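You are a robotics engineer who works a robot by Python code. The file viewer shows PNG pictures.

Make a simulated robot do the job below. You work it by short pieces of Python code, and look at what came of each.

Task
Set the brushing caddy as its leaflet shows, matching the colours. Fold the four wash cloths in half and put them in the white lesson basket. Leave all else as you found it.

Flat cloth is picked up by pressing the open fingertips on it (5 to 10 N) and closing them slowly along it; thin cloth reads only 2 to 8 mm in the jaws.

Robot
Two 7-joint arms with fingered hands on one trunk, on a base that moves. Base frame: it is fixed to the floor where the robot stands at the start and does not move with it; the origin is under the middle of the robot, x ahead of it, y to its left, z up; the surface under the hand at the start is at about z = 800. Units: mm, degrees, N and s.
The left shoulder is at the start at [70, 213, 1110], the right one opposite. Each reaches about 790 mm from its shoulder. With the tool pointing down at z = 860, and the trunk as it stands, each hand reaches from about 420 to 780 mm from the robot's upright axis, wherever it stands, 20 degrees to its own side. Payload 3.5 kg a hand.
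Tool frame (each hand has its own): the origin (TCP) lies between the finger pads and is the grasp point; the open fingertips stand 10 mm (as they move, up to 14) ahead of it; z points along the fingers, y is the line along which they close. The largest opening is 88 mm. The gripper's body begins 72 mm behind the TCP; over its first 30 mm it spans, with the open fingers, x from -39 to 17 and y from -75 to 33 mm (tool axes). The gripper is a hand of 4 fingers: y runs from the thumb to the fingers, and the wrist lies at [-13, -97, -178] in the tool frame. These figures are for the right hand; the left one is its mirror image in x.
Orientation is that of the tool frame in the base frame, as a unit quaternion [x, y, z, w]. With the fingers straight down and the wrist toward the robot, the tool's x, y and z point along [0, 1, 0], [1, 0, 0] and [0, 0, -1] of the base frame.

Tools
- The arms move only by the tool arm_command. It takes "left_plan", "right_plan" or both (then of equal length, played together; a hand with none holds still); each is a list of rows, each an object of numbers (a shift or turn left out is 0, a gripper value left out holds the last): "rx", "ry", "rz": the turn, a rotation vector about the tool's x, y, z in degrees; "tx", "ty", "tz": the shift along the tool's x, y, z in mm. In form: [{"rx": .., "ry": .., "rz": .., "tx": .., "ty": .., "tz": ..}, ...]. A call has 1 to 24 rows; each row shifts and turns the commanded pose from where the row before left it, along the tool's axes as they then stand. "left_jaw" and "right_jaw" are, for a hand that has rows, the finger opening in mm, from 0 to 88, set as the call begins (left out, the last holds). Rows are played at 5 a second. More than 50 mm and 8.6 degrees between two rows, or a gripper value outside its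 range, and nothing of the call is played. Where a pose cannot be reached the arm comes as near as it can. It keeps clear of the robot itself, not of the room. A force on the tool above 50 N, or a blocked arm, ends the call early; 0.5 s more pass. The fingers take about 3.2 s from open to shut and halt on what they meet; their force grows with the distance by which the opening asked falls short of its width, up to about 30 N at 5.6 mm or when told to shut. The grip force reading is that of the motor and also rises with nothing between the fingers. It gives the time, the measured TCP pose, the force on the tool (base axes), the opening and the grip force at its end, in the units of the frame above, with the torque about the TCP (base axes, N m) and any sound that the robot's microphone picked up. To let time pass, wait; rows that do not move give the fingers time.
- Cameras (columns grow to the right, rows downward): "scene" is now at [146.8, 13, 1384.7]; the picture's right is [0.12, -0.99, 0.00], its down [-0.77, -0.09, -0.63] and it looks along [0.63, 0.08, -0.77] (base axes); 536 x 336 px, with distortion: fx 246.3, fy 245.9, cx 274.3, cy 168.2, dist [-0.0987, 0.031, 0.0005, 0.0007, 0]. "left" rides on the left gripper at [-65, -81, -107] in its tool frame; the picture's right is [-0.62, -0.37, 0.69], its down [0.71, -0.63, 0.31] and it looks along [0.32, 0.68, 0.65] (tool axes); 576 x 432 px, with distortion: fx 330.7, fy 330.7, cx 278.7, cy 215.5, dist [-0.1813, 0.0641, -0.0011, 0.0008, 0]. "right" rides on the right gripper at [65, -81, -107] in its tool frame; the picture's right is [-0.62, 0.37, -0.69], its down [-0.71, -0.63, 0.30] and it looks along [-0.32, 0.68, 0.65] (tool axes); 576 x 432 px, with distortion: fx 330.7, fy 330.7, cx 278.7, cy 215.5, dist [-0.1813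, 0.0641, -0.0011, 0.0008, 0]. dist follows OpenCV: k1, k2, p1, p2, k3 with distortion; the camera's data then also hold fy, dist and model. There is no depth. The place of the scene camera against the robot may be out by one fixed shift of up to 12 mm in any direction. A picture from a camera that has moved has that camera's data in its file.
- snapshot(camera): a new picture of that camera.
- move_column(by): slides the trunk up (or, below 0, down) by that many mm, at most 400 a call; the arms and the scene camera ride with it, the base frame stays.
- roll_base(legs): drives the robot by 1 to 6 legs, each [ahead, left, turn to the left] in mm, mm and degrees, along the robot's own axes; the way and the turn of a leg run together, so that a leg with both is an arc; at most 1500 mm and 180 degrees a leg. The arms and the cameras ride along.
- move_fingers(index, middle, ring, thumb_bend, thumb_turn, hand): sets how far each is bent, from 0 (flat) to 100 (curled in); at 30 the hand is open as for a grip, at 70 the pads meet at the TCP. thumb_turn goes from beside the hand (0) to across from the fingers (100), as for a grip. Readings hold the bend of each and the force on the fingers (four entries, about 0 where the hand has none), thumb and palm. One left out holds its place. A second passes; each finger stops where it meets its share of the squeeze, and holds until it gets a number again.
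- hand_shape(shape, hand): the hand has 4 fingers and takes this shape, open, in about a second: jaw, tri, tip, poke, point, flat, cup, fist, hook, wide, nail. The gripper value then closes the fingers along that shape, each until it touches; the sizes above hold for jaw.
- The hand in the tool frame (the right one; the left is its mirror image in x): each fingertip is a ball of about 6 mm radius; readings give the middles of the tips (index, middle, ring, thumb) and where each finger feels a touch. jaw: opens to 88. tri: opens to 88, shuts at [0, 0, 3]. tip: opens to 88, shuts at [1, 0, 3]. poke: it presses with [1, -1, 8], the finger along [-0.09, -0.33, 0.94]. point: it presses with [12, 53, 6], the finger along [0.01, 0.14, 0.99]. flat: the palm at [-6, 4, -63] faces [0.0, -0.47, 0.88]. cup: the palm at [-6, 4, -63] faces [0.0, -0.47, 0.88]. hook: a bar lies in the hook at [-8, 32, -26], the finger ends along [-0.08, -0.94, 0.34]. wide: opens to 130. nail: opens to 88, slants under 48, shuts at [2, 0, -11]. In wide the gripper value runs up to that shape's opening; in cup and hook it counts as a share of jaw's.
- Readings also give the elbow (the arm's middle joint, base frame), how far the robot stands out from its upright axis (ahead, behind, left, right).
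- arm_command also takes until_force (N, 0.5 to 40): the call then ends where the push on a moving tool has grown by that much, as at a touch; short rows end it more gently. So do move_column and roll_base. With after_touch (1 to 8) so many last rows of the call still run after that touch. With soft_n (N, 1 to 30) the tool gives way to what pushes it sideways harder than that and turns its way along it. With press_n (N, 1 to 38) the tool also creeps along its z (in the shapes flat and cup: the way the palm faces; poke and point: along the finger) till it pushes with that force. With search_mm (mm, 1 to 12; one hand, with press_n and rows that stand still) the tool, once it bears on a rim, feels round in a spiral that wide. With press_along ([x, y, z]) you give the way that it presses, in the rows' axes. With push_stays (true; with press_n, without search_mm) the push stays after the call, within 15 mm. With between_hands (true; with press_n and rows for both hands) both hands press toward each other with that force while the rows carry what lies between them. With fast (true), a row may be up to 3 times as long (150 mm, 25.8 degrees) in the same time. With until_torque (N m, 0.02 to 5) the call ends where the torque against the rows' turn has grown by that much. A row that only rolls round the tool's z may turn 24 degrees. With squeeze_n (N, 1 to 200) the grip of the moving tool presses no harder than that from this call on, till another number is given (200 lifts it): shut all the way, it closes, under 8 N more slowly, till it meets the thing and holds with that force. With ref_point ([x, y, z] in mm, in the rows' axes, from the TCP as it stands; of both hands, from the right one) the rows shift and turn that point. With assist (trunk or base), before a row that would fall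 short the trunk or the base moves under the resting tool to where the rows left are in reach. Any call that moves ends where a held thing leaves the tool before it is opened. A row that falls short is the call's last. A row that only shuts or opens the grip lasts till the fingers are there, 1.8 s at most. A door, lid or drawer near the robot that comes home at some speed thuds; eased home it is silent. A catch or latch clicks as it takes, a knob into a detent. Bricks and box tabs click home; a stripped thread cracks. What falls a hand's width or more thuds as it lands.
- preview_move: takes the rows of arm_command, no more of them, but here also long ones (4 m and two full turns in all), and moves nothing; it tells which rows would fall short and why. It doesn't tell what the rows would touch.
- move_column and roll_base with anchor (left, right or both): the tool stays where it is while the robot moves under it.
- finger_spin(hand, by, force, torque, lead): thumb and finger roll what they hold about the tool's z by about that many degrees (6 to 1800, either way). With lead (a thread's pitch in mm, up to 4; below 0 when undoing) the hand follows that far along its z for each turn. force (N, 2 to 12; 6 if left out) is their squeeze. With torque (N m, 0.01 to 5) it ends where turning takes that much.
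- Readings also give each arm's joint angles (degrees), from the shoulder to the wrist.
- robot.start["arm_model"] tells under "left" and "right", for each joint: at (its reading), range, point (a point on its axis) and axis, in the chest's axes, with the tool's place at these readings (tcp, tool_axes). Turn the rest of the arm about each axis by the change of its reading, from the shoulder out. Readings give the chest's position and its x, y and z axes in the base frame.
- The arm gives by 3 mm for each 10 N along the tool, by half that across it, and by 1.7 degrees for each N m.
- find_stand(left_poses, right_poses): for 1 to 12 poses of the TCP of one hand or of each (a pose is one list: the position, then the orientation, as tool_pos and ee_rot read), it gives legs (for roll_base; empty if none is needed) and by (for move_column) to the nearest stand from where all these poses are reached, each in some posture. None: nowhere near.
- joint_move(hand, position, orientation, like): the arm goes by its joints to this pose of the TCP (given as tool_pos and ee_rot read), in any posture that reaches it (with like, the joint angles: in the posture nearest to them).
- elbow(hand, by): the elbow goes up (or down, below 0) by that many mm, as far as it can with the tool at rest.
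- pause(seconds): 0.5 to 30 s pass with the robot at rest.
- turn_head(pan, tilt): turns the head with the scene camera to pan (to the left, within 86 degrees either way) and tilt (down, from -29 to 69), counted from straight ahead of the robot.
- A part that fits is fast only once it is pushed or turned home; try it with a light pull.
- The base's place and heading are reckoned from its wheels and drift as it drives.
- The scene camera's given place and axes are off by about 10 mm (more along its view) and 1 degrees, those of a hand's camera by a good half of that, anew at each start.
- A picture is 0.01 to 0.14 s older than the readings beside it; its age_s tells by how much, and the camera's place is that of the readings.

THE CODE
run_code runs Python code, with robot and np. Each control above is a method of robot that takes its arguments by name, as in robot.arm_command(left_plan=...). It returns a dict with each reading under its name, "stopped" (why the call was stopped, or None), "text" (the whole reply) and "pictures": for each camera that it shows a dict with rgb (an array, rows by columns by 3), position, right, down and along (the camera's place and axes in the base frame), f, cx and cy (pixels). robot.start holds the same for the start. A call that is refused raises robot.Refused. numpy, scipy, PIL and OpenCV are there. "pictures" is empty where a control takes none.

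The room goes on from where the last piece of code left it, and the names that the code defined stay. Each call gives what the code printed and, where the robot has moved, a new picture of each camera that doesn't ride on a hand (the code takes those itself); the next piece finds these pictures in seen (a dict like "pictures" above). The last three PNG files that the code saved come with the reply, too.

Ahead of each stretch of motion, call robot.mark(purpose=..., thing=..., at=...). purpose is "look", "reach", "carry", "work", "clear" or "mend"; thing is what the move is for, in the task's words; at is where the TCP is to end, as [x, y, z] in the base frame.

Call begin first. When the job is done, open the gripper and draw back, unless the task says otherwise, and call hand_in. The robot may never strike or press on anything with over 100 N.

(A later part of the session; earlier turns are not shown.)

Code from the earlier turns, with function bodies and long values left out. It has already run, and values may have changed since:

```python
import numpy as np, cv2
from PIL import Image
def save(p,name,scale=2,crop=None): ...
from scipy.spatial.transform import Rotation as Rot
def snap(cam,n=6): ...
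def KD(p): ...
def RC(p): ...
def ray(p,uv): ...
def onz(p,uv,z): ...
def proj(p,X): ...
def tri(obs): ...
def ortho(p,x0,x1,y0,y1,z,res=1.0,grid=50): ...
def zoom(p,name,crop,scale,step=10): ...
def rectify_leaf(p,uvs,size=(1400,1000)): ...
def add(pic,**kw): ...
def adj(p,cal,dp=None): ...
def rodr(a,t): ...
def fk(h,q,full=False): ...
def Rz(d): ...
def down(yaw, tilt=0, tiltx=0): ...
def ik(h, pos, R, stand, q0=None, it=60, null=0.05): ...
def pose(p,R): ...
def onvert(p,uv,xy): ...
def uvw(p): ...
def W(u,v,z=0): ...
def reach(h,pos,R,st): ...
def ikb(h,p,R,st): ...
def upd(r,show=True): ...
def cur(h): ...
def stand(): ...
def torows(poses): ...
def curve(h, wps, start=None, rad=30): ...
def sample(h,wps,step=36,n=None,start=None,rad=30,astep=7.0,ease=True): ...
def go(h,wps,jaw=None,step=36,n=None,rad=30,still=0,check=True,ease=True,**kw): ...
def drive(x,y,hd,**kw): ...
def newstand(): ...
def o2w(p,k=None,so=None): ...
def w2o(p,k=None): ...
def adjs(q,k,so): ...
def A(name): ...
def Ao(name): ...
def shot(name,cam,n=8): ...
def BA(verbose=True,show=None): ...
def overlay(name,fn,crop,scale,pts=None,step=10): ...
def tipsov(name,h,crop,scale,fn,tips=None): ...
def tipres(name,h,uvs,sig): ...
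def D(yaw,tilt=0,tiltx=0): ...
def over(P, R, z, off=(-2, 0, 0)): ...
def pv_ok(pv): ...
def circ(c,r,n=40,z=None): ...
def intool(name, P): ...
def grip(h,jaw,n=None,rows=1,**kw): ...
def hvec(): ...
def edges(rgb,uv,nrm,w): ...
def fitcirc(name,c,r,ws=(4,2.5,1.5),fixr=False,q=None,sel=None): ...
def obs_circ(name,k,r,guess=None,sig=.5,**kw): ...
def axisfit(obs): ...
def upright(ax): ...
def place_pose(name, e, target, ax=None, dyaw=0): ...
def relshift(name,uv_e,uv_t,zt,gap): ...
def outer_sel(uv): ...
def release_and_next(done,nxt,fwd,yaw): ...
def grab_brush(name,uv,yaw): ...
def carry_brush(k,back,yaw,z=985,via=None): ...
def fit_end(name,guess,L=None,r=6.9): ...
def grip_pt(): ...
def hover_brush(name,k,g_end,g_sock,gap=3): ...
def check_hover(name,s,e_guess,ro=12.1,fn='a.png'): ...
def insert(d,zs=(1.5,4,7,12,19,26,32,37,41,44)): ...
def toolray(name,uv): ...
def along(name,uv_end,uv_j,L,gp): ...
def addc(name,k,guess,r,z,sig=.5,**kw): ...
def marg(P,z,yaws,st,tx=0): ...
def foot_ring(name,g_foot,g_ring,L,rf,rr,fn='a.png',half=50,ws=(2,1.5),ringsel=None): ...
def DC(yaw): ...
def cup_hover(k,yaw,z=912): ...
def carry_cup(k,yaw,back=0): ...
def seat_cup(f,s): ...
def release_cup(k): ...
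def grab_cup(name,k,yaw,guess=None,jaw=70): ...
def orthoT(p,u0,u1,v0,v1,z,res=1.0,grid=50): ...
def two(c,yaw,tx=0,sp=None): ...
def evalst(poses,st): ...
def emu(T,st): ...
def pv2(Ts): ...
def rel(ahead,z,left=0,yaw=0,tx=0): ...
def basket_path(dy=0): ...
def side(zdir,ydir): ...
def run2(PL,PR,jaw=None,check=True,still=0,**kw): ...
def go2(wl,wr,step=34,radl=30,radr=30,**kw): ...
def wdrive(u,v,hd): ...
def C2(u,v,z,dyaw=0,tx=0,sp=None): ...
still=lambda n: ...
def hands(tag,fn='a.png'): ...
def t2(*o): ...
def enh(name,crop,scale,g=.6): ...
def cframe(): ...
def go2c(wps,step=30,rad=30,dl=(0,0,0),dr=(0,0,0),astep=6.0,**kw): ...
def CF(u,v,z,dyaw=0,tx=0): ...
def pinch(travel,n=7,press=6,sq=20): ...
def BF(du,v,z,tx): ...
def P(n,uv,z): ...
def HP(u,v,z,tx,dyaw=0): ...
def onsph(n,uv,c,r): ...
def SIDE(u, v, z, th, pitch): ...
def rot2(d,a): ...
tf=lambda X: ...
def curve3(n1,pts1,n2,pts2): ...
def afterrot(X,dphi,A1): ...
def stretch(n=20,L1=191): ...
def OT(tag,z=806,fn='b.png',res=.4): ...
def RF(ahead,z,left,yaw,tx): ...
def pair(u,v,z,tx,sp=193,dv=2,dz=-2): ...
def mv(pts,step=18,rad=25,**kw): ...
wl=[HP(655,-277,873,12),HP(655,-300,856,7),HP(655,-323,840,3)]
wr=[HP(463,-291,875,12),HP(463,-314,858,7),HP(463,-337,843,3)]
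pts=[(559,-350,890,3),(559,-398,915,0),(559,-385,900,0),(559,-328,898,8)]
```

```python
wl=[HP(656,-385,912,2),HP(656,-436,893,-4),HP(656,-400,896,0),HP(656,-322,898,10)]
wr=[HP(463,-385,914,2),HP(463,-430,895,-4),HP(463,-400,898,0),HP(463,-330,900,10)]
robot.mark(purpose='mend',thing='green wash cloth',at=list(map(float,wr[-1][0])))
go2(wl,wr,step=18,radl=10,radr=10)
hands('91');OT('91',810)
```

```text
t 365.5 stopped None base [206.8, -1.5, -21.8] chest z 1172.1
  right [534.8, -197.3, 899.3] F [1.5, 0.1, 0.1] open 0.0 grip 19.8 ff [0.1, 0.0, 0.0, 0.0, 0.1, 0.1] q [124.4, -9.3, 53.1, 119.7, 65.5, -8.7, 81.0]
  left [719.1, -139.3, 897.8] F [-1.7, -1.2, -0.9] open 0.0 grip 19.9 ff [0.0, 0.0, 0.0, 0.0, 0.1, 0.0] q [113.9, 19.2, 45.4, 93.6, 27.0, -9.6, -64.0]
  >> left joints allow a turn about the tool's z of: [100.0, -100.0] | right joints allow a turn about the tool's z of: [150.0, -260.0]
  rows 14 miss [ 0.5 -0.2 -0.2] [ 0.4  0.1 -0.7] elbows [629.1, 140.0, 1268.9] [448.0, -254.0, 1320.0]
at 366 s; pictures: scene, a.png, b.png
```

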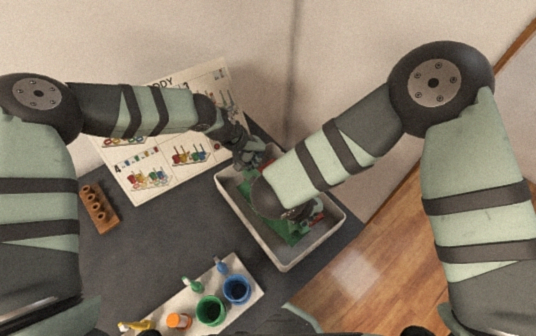

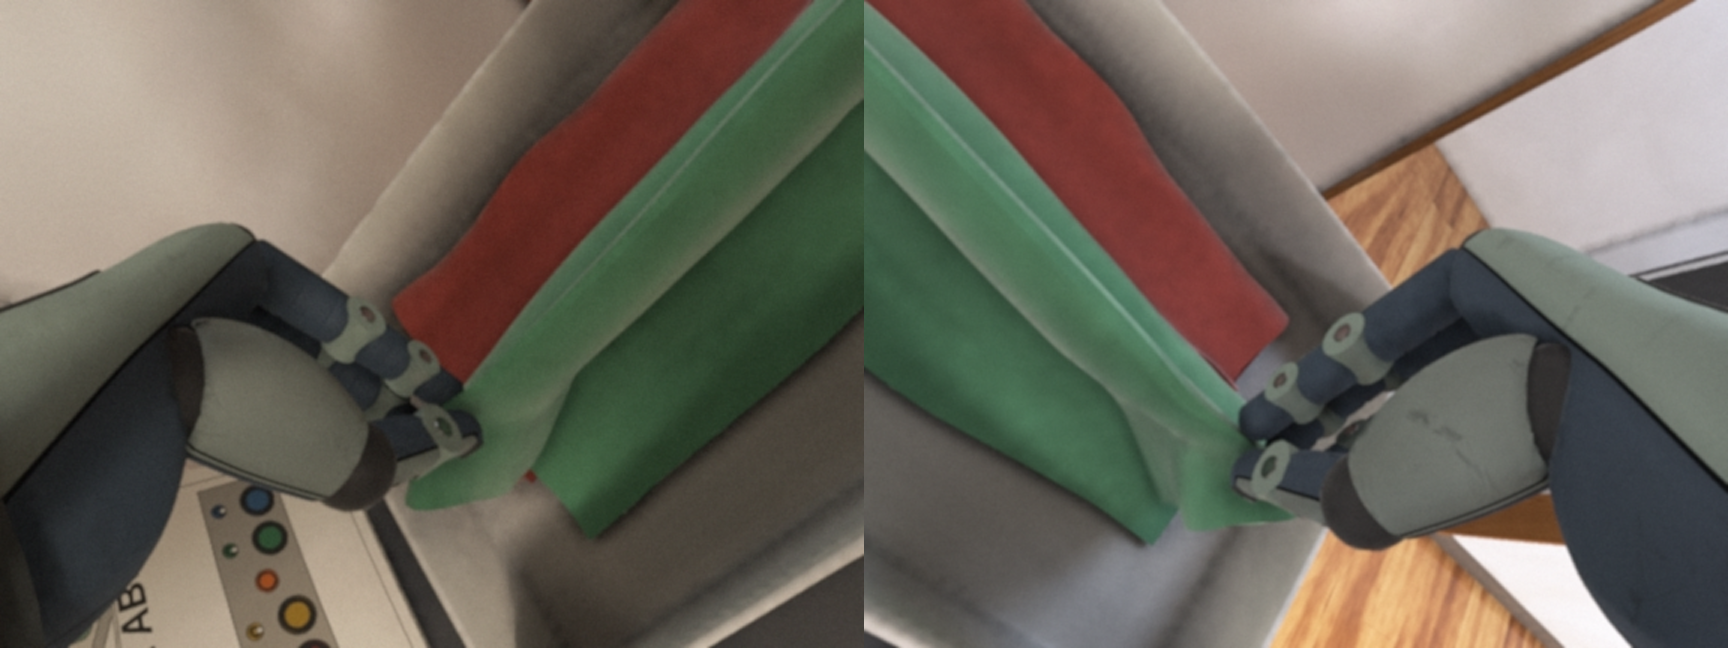

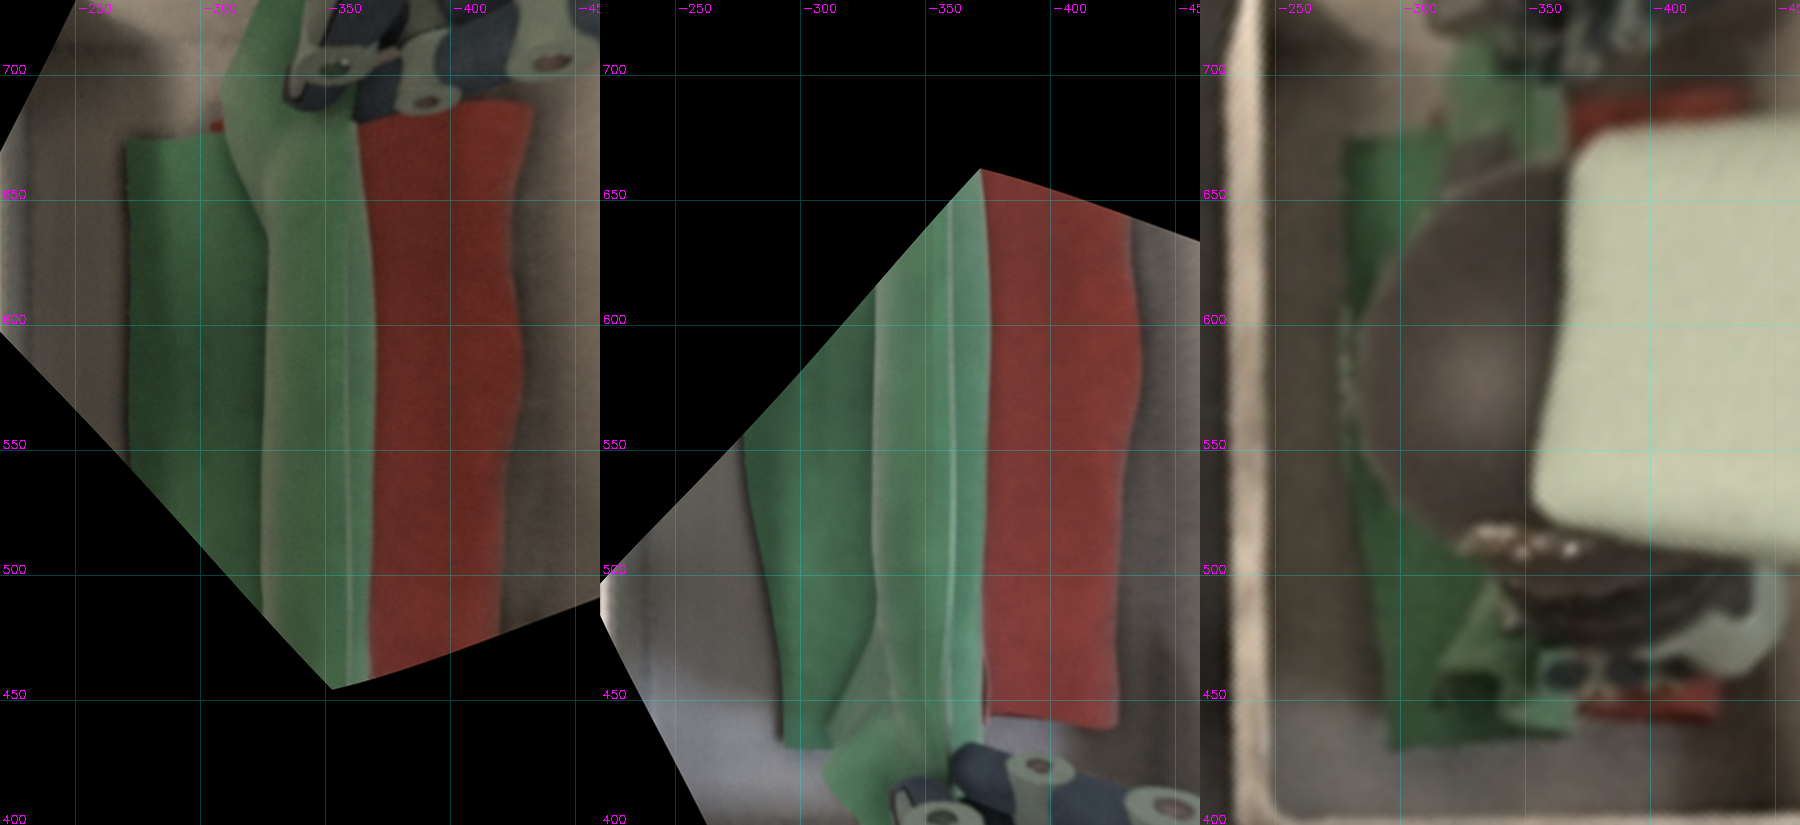

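```python
wl=[HP(654,-308,907,12),HP(653,-286,900,14),HP(653,-285,886,12)]
wr=[HP(461,-320,909,12),HP(460,-300,902,14),HP(460,-301,888,12)]
robot.mark(purpose='work',thing='green wash cloth',at=list(map(float,wr[-1][0])))
go2(wl,wr,step=11,radl=10,radr=10)
hands('92');OT('92',810)
```

```text
t 367.2 stopped None base [206.8, -1.5, -21.8] chest z 1172.1
  right [523.7, -169.8, 888.7] F [2.2, 0.4, 0.1] open 0.0 grip 20.3 ff [0.0, 0.0, 0.0, 0.0, 0.0, 0.1] q [122.8, -12.3, 55.2, 120.0, 64.8, -8.7, 85.5]
  left [705.7, -103.9, 885.7] F [-2.0, -1.1, -1.0] open 0.0 grip 20.1 ff [0.1, 0.0, 0.0, 0.0, 0.0, 0.0] q [115.3, 23.2, 42.7, 100.3, 26.7, -6.9, -65.2]
  >> left joints allow a turn about the tool's z of: [180.0, -110.0] | right joints allow a turn about the tool's z of: [140.0, -260.0]
  rows 6 miss [-0.3  0.3 -0.3] [-0.2  0.4  0.7] elbows [629.1, 162.1, 1271.9] [453.0, -239.9, 1311.9]
at 367 s; pictures: scene, a.png, b.png
```

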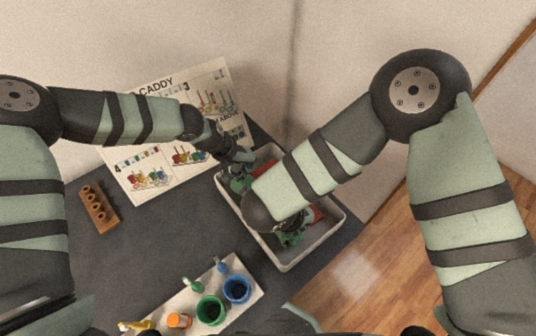

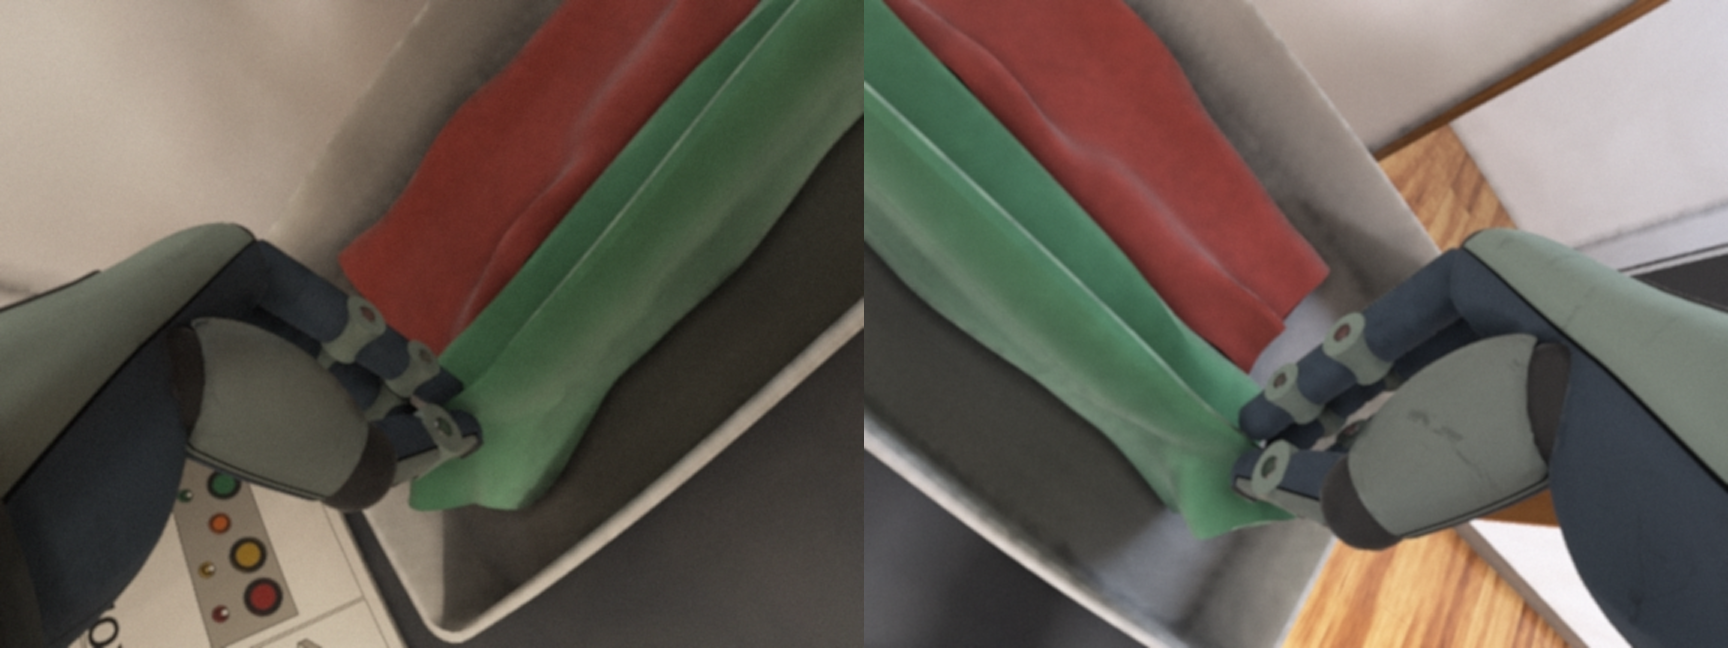

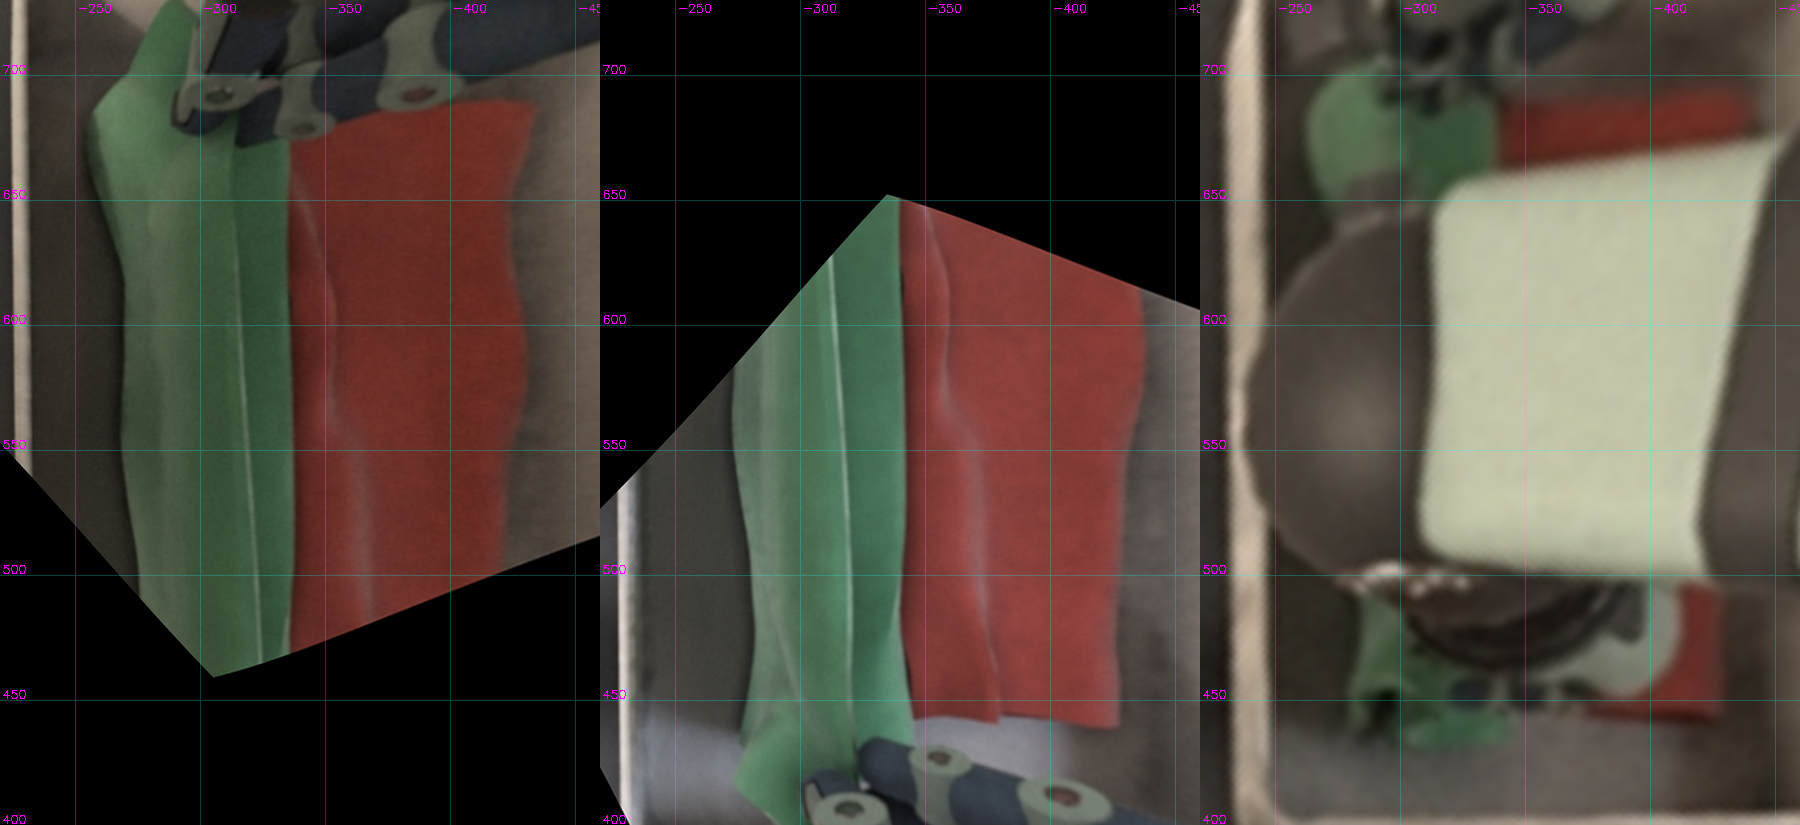

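```python
for txr,txl,vr,z in[(-12,-12,-330,868),(-8,-14,-330,868),(-4,-14,-330,868),(-12,-14,-338,868),(-18,-18,-338,868)]:
    wl=[HP(653,-292,876,4),HP(653,-312,z-2,txl)];wr=[HP(461,-308,878,6),HP(461,vr,z,txr)]
    n=8;pv=robot.preview_move(left_plan=torows(sample('left',wl,11,n,rad=10)),right_plan=torows(sample('right',wr,11,n,rad=10)));print(txr,txl,vr,pv['text'].split('\n')[0])
Image.fromarray(np.hstack([enh('S92',(255,205,335,275),9),cv2.resize(enh('R92',(130,140,360,380),3),(604,630))])).save('c.png')
```

```text
-12 -12 -330 right hand would fall short: row 6, 7 (row 6: joint 2, 5 at its end (1 is at the shoulder); short by 5.0 mm and 4.0 degrees; the last pose is in reach with the trunk moved by -250.0 mm; with assist the robot looks for a place from which the rows are in reach)
-8 -14 -330 right hand would fall short: row 7 (row 7: the arm would meet the robot's body; short by 4.0 mm and 3.0 degrees; the last pose is in reach with the trunk moved by -200.0 mm; with assist the robot looks for a place from which the rows are in reach)
-4 -14 -330 every row is in reach
-12 -14 -338 right hand would fall short: row 6, 7 (row 6: the arm would meet the robot's body; short by 7.0 mm and 4.0 degrees; the last pose is in reach with the trunk moved by -200.0 mm; with assist the robot looks for a place from which the rows are in reach)
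-18 -18 -338 right hand would fall short: row 5, 6, 7 (row 5: the arm would meet the robot's body; short by 6.0 mm and 5.0 degrees; the last pose is in reach with the trunk moved by -300.0 mm; with assist the robot looks for a place from which the rows are in reach)
at 368 s; pictures: scene, c.png
```

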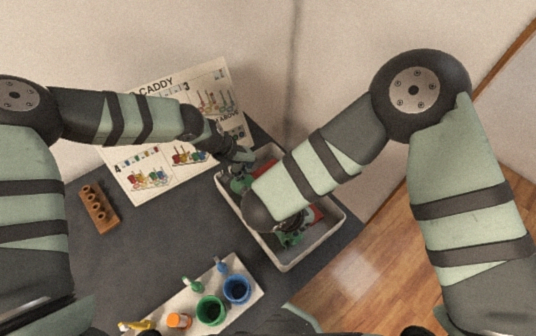

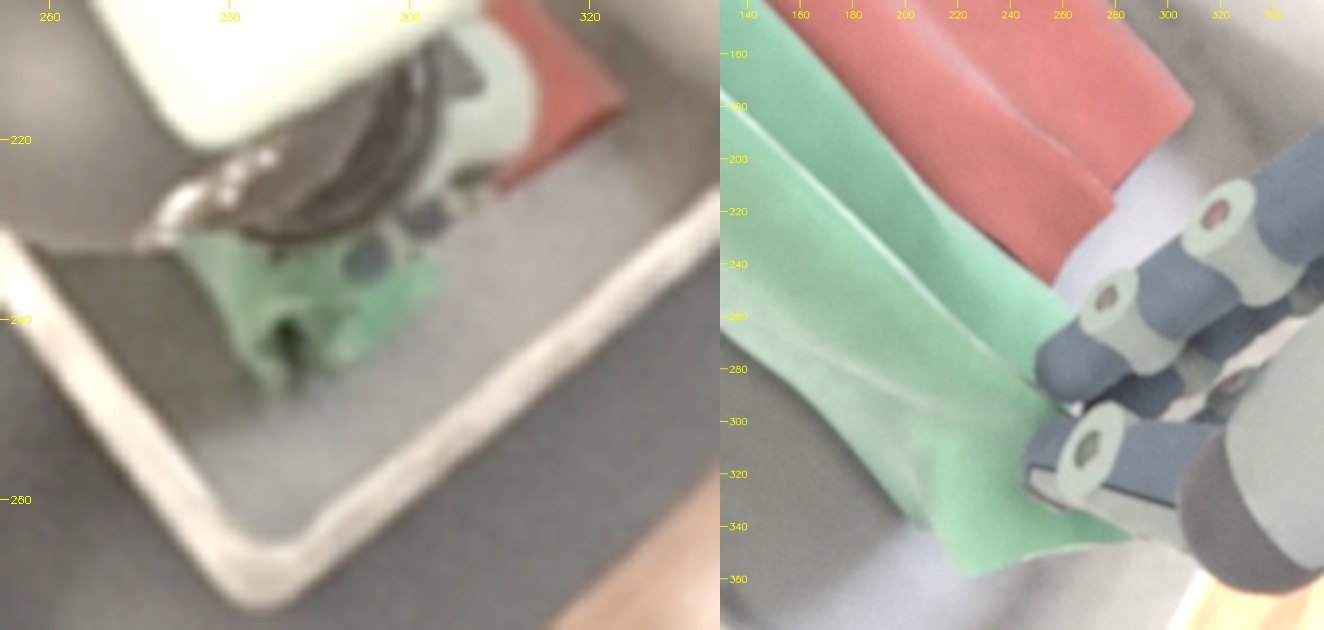

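```python
wl=[HP(653,-291,877,4),HP(653,-312,867,-14)];wr=[HP(461,-308,879,6),HP(461,-330,869,-4)]
robot.mark(purpose='work',thing='green wash cloth',at=list(map(float,wr[-1][0])))
n=8;run2(sample('left',wl,11,n,rad=10),sample('right',wr,11,n,rad=10))
hands('93');OT('93',810)
```

```text
t 369.9 stopped None base [206.8, -1.5, -21.8] chest z 1171.7
  right [532.5, -197.7, 868.4] F [2.1, 0.3, 0.2] open 0.0 grip 19.8 ff [0.1, 0.1, 0.0, 0.1, 0.0, 0.0] q [113.5, -21.5, 52.8, 113.6, 81.0, -4.3, 89.2]
  left [713.8, -130.7, 866.9] F [-2.3, -0.9, -1.0] open 0.0 grip 20.1 ff [0.1, 0.0, 0.1, 0.0, 0.0, 0.1] q [102.4, 37.5, 44.1, 105.1, 0.3, 8.1, -83.0]
  >> left joints allow a turn about the tool's z of: [160.0, -180.0] | right joints allow a turn about the tool's z of: [130.0, -70.0]
  rows 8 miss [ 0.7 -0.4 -0.1] [ 0.   0.2 -0.6] elbows [638.0, 228.9, 1205.1] [472.9, -200.9, 1262.0]
at 370 s; pictures: scene, a.png, b.png
```

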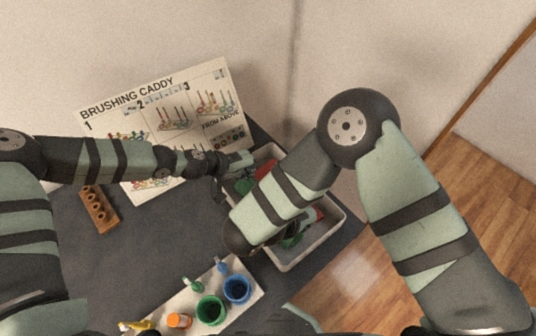

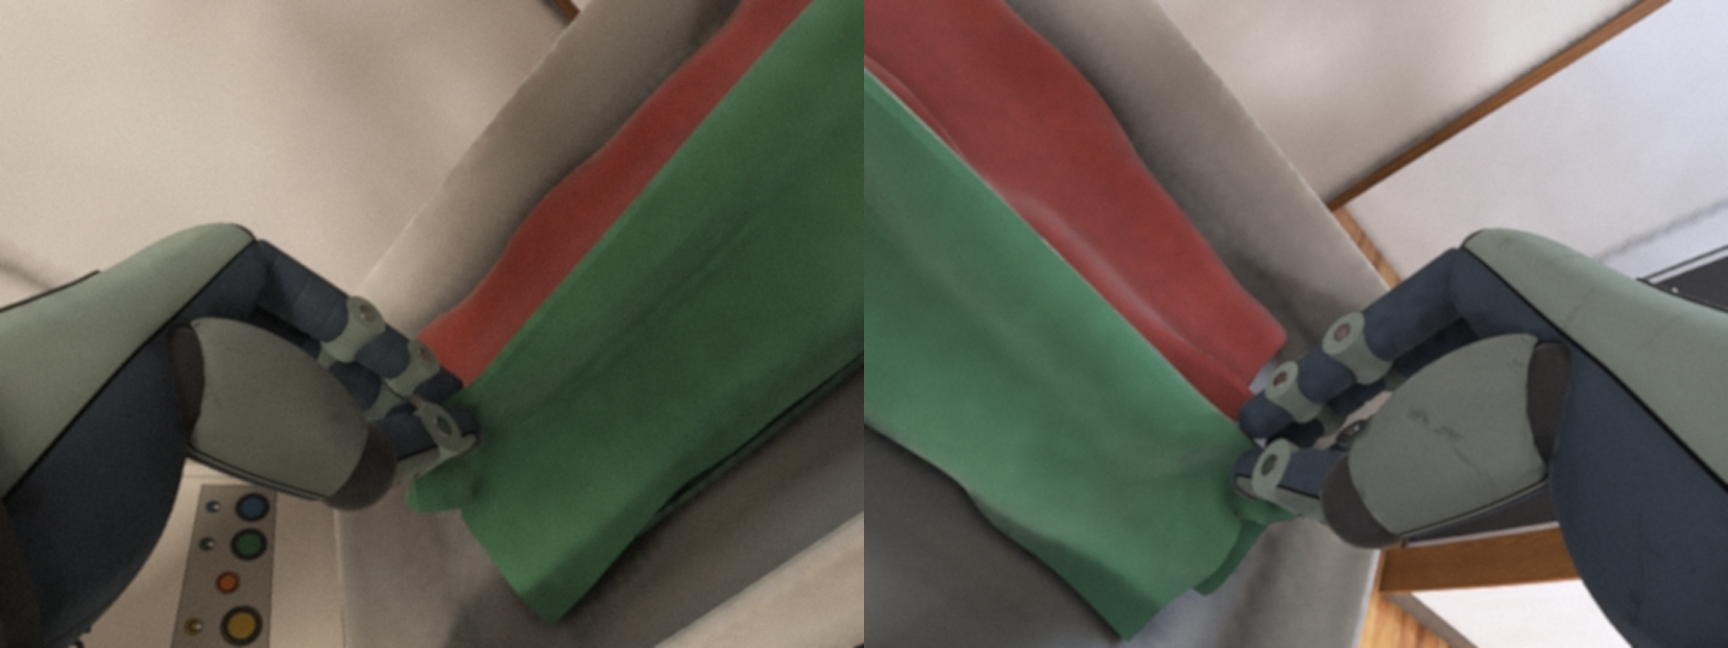

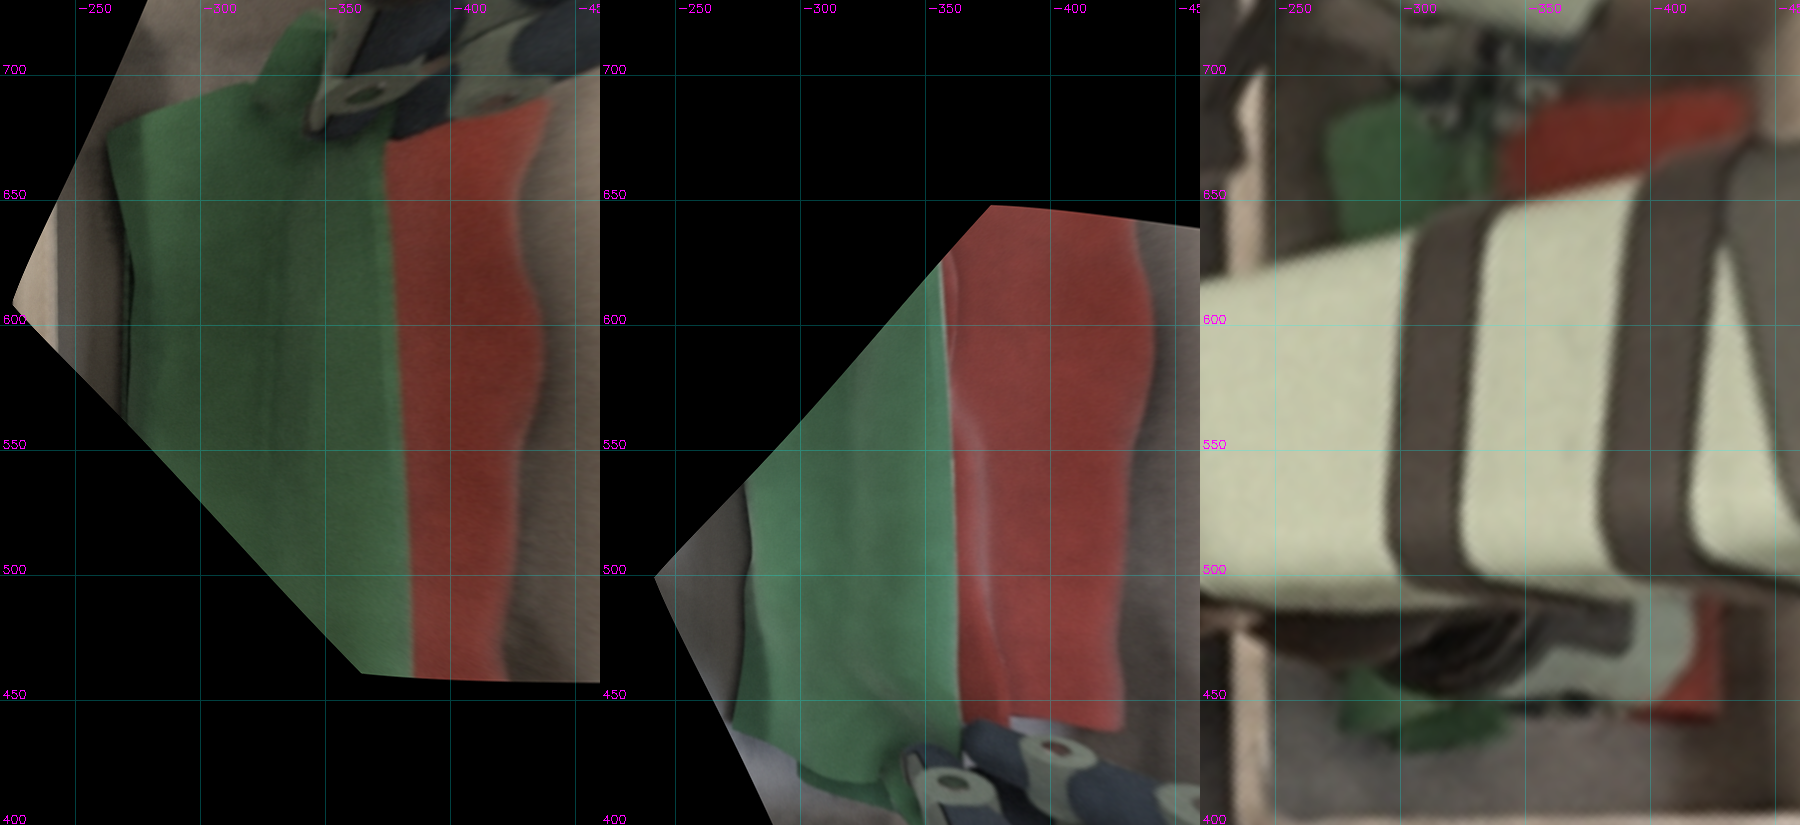

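```python
T=rel(500,1050,20,0,4);T={h:p for h,p in two((T['left'][0]+T['right'][0])/2,stand()[2],4,193).items()}
wl=[HP(653,-305,930,2),HP(655,-300,1025,8,8),T['left']];wr=[HP(461,-318,932,5),HP(465,-328,1027,8,8),T['right']]
def go2r(wps,**kw):
    # two hands, rigid spacing; wps = centre frames; first blends from the present hand poses
    pass
cw=[HP(557,-311,930,4),HP(560,-314,1028,8,6),RF(500,1050,20,0,4)]
def mvc(cw,sp=193,step=26,rad=40,dz=-2,**kw):
    c,R=cframe();ps=sample('right',cw,step,start=(c,R),rad=rad,astep=6.);n=len(ps)-1;out={}
    for h,s in(('left',1),('right',-1)):
        p,Rh=cur(h);o0=R.T@(p-c);o1=np.array([s*sp/2,0,-s*dz/2]);rv=Rot.from_matrix(R.T@Rh).as_rotvec()
        w=np.clip(np.arange(n+1)/max(1,min(n,5)),0,1)
        out[h]=[(pp+RR@(o0*(1-t)+o1*t),RR@Rot.from_rotvec(rv*(1-t)).as_matrix()) for t,(pp,RR) in zip(w,ps)]
    return run2(out['left'],out['right'],**kw)
robot.mark(purpose='mend',thing='green wash cloth',at=list(map(float,cw[-1][0])))
mvc(cw)
hands('94');OT('94',815)
Image.fromarray(enh('S94',(205,135,355,275),6)).save('c.png')
```

```text
t 373.6 stopped None base [206.8, -1.5, -21.8] chest z 1171.7
  right [642.4, -259.7, 1051.6] F [0.2, 0.3, -0.2] open 0.0 grip 19.8 ff [0.0, 0.0, 0.0, 0.1, 0.0, 0.0] q [143.0, 13.0, 48.2, 111.5, 49.2, -5.7, 3.4]
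  left [713.4, -78.9, 1049.2] F [-0.3, -1.1, -1.1] open 0.0 grip 19.9 ff [0.1, 0.0, 0.0, 0.1, 0.0, 0.0] q [139.2, 24.1, 52.8, 114.5, 56.6, -1.2, -4.2]
  >> left joints allow a turn about the tool's z of: [230.0, -70.0] | right joints allow a turn about the tool's z of: [60.0, -240.0]
  rows 15 miss [-0.8  0.1  0.2] [-0.3 -1.5  0.6] elbows [568.0, 187.0, 1371.0] [352.9, -341.1, 1394.1]
at 374 s; pictures: scene, a.png, b.png, c.png
```

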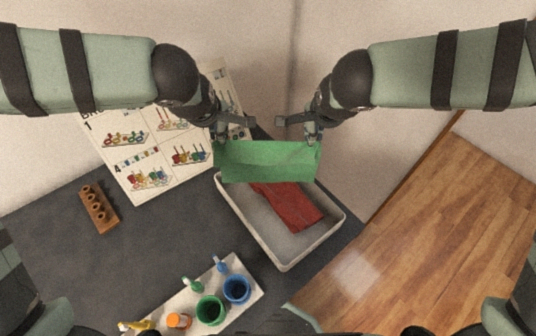

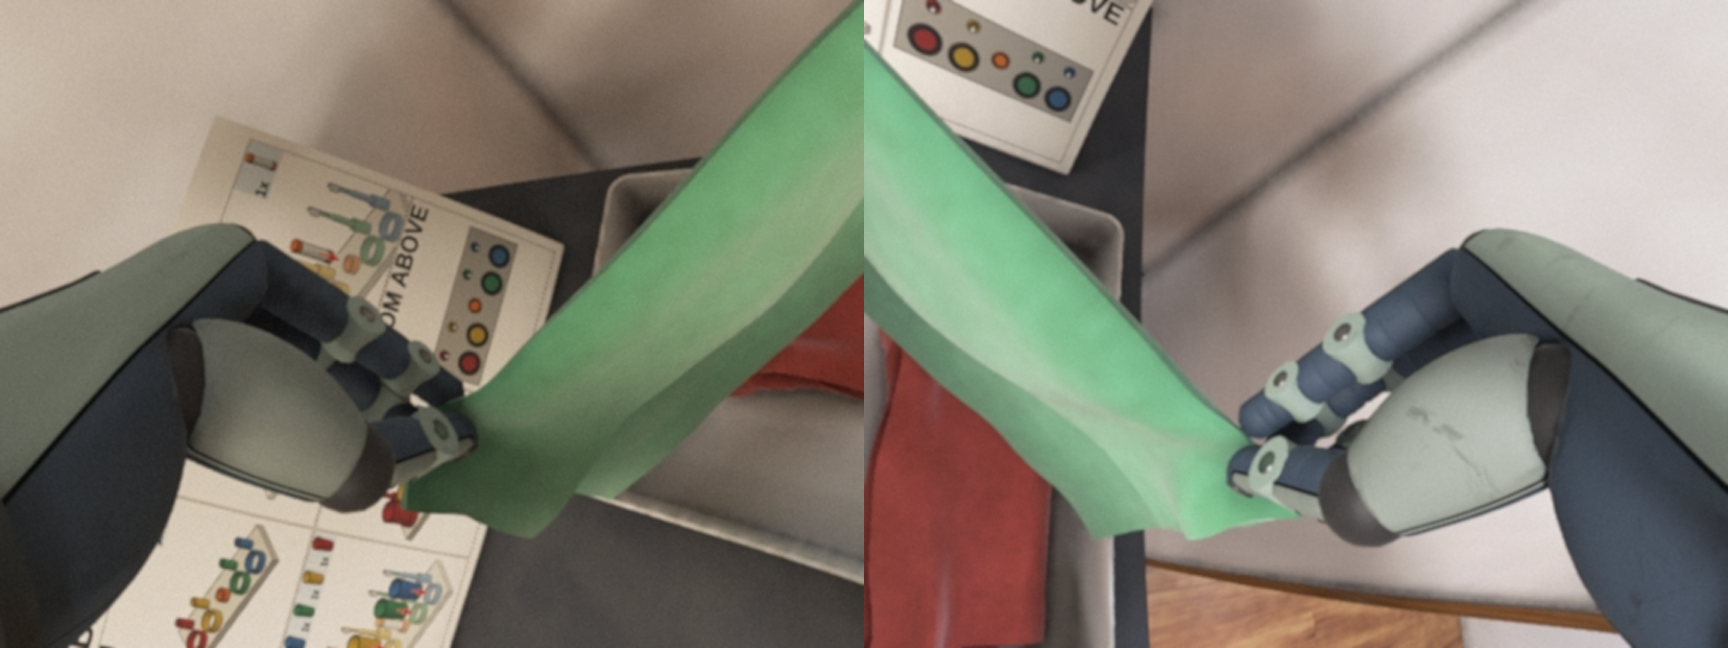

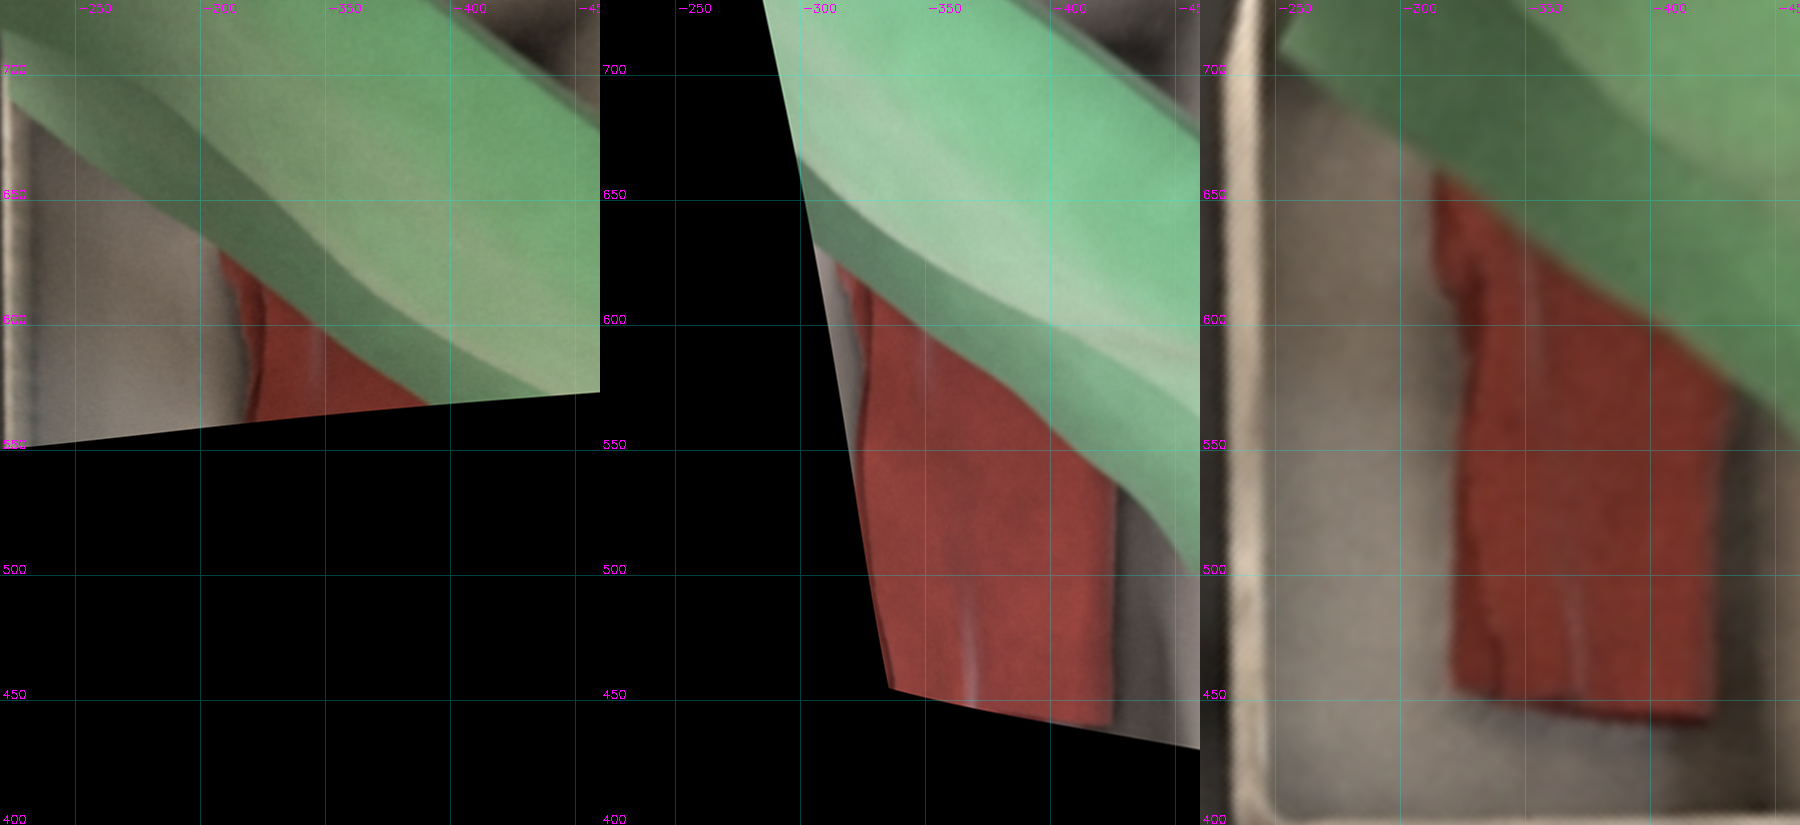

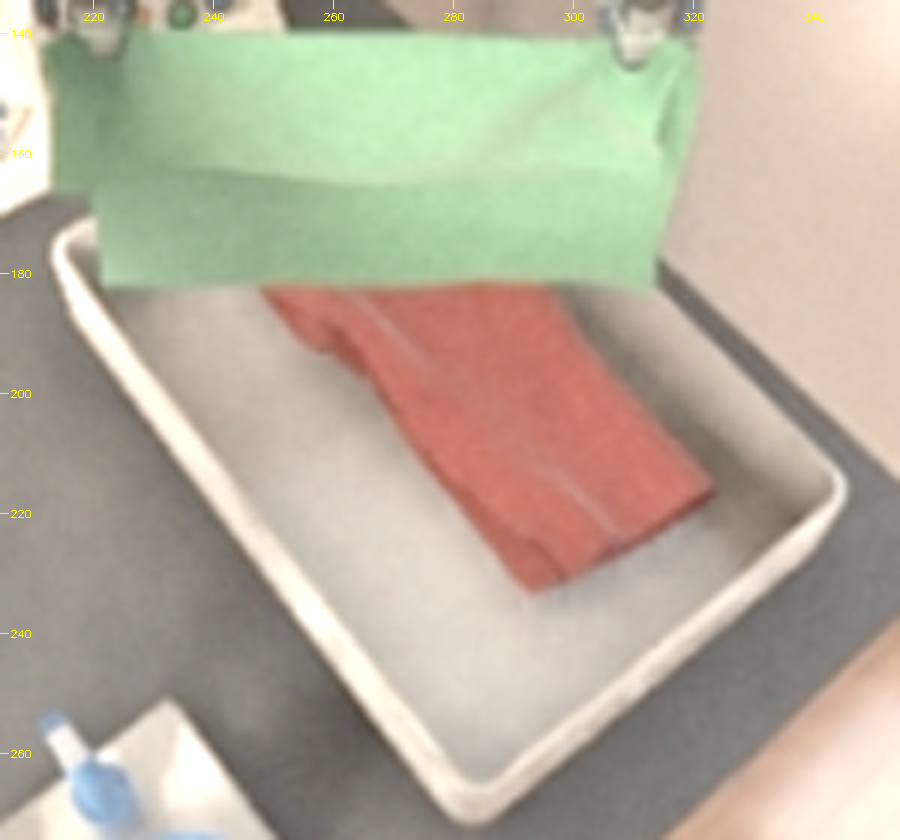

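```python
robot.mark(purpose='mend',thing='green wash cloth',at=list(map(float,w2o(W(655,330,1050)))))
r=wdrive(155,410,-2)
print([uvw(o2w(cur(h)[0])).round(1) for h in('left','right')])
shot('S95','scene',6)
Image.fromarray(orthoT(A('S95'),300,1000,-100,900,801,1.0)).save('a.png')
```

```text
t 377.2 stopped None base [39.6, 437.6, 13.9] chest z 1171.8
  right [540.6, 483.1, 1051.8] F [0.3, 0.4, -0.1] open 0.0 grip 19.7 ff [0.0, 0.0, 0.1, 0.0, 0.0, 0.0] q [143.0, 12.9, 48.2, 111.6, 49.3, -5.7, 3.5]
  left [493.9, 671.6, 1049.1] F [0.1, -0.9, -1.0] open 0.0 grip 20.0 ff [0.0, 0.0, 0.0, 0.1, 0.0, 0.0] q [139.1, 24.3, 52.8, 114.6, 56.5, -1.2, -4.3]
[array([ 651.3,  519.3, 1049.1]), array([ 647. ,  325.1, 1051.8])]
at 377 s; pictures: scene, a.png
```

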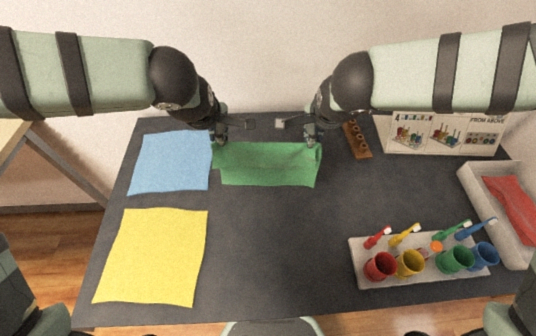

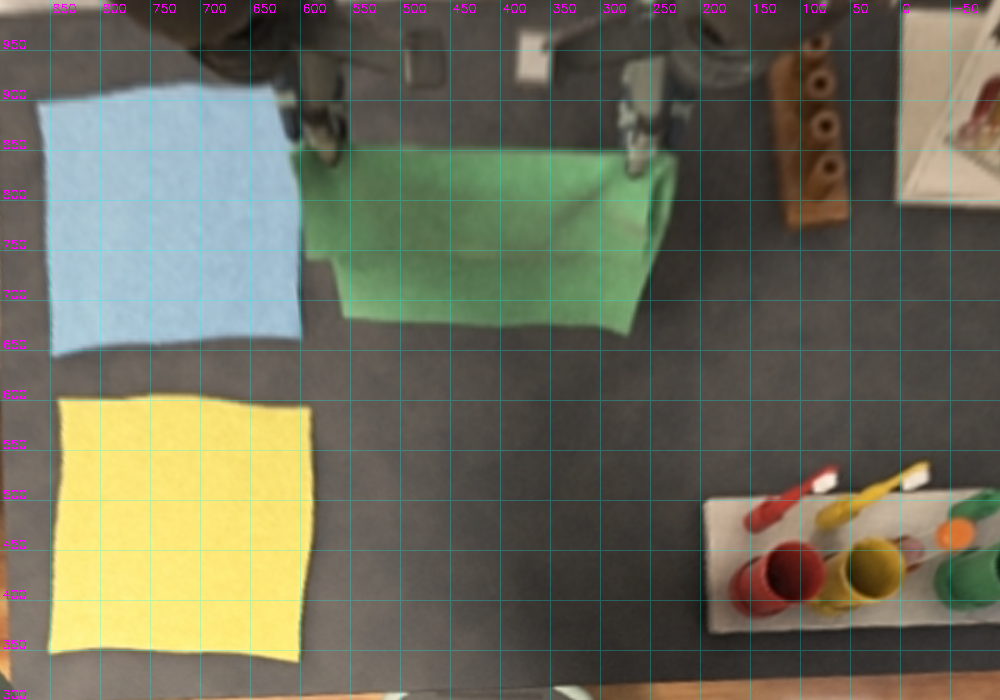

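```python
cw=[CF(760,412,1020,0,-4),CF(812,412,975,0,-8),CF(795,412,953,0,-8),CF(745,412,915,0,0),CF(655,412,882,0,14),CF(648,412,866,0,14),CF(690,412,836,0,4)]
robot.mark(purpose='mend',thing='green wash cloth',at=list(map(float,cw[-1][0])))
mvc(cw,step=22,rad=14)
hands('96')
def OG(tag,u0=520,u1=900,v0=250,v1=580,z=802,fn='b.png'): Image.fromarray(np.hstack([orthoT(A(k+tag),u0,u1,v0,v1,z,0.55) for k in'LRS'])).save(fn)
OG('96')
```

```text
t 382.1 stopped None base [39.5, 437.7, 13.8] chest z 1172.0
  right [584.7, 484.8, 837.0] F [0.3, 0.4, 0.0] open 0.0 grip 20.6 ff [0.0, 0.0, 0.0, 0.1, 0.1, 0.0] q [111.1, 6.2, 35.4, 96.6, 34.3, 17.5, -3.9]
  left [534.1, 671.2, 834.7] F [0.2, -0.9, -0.8] open 0.0 grip 19.8 ff [0.0, 0.1, 0.0, 0.1, 0.1, 0.0] q [107.6, 14.6, 42.2, 98.6, 41.1, 21.9, -8.0]
  >> left joints allow a turn about the tool's z of: [140.0, -70.0] | right joints allow a turn about the tool's z of: [60.0, -130.0]
  rows 21 miss [ 0.1 -0.1 -0.3] [ 0.1 -0.3  0. ] elbows [317.0, 781.9, 1239.7] [436.1, 299.1, 1255.9]
at 382 s; pictures: scene, a.png, b.png
```

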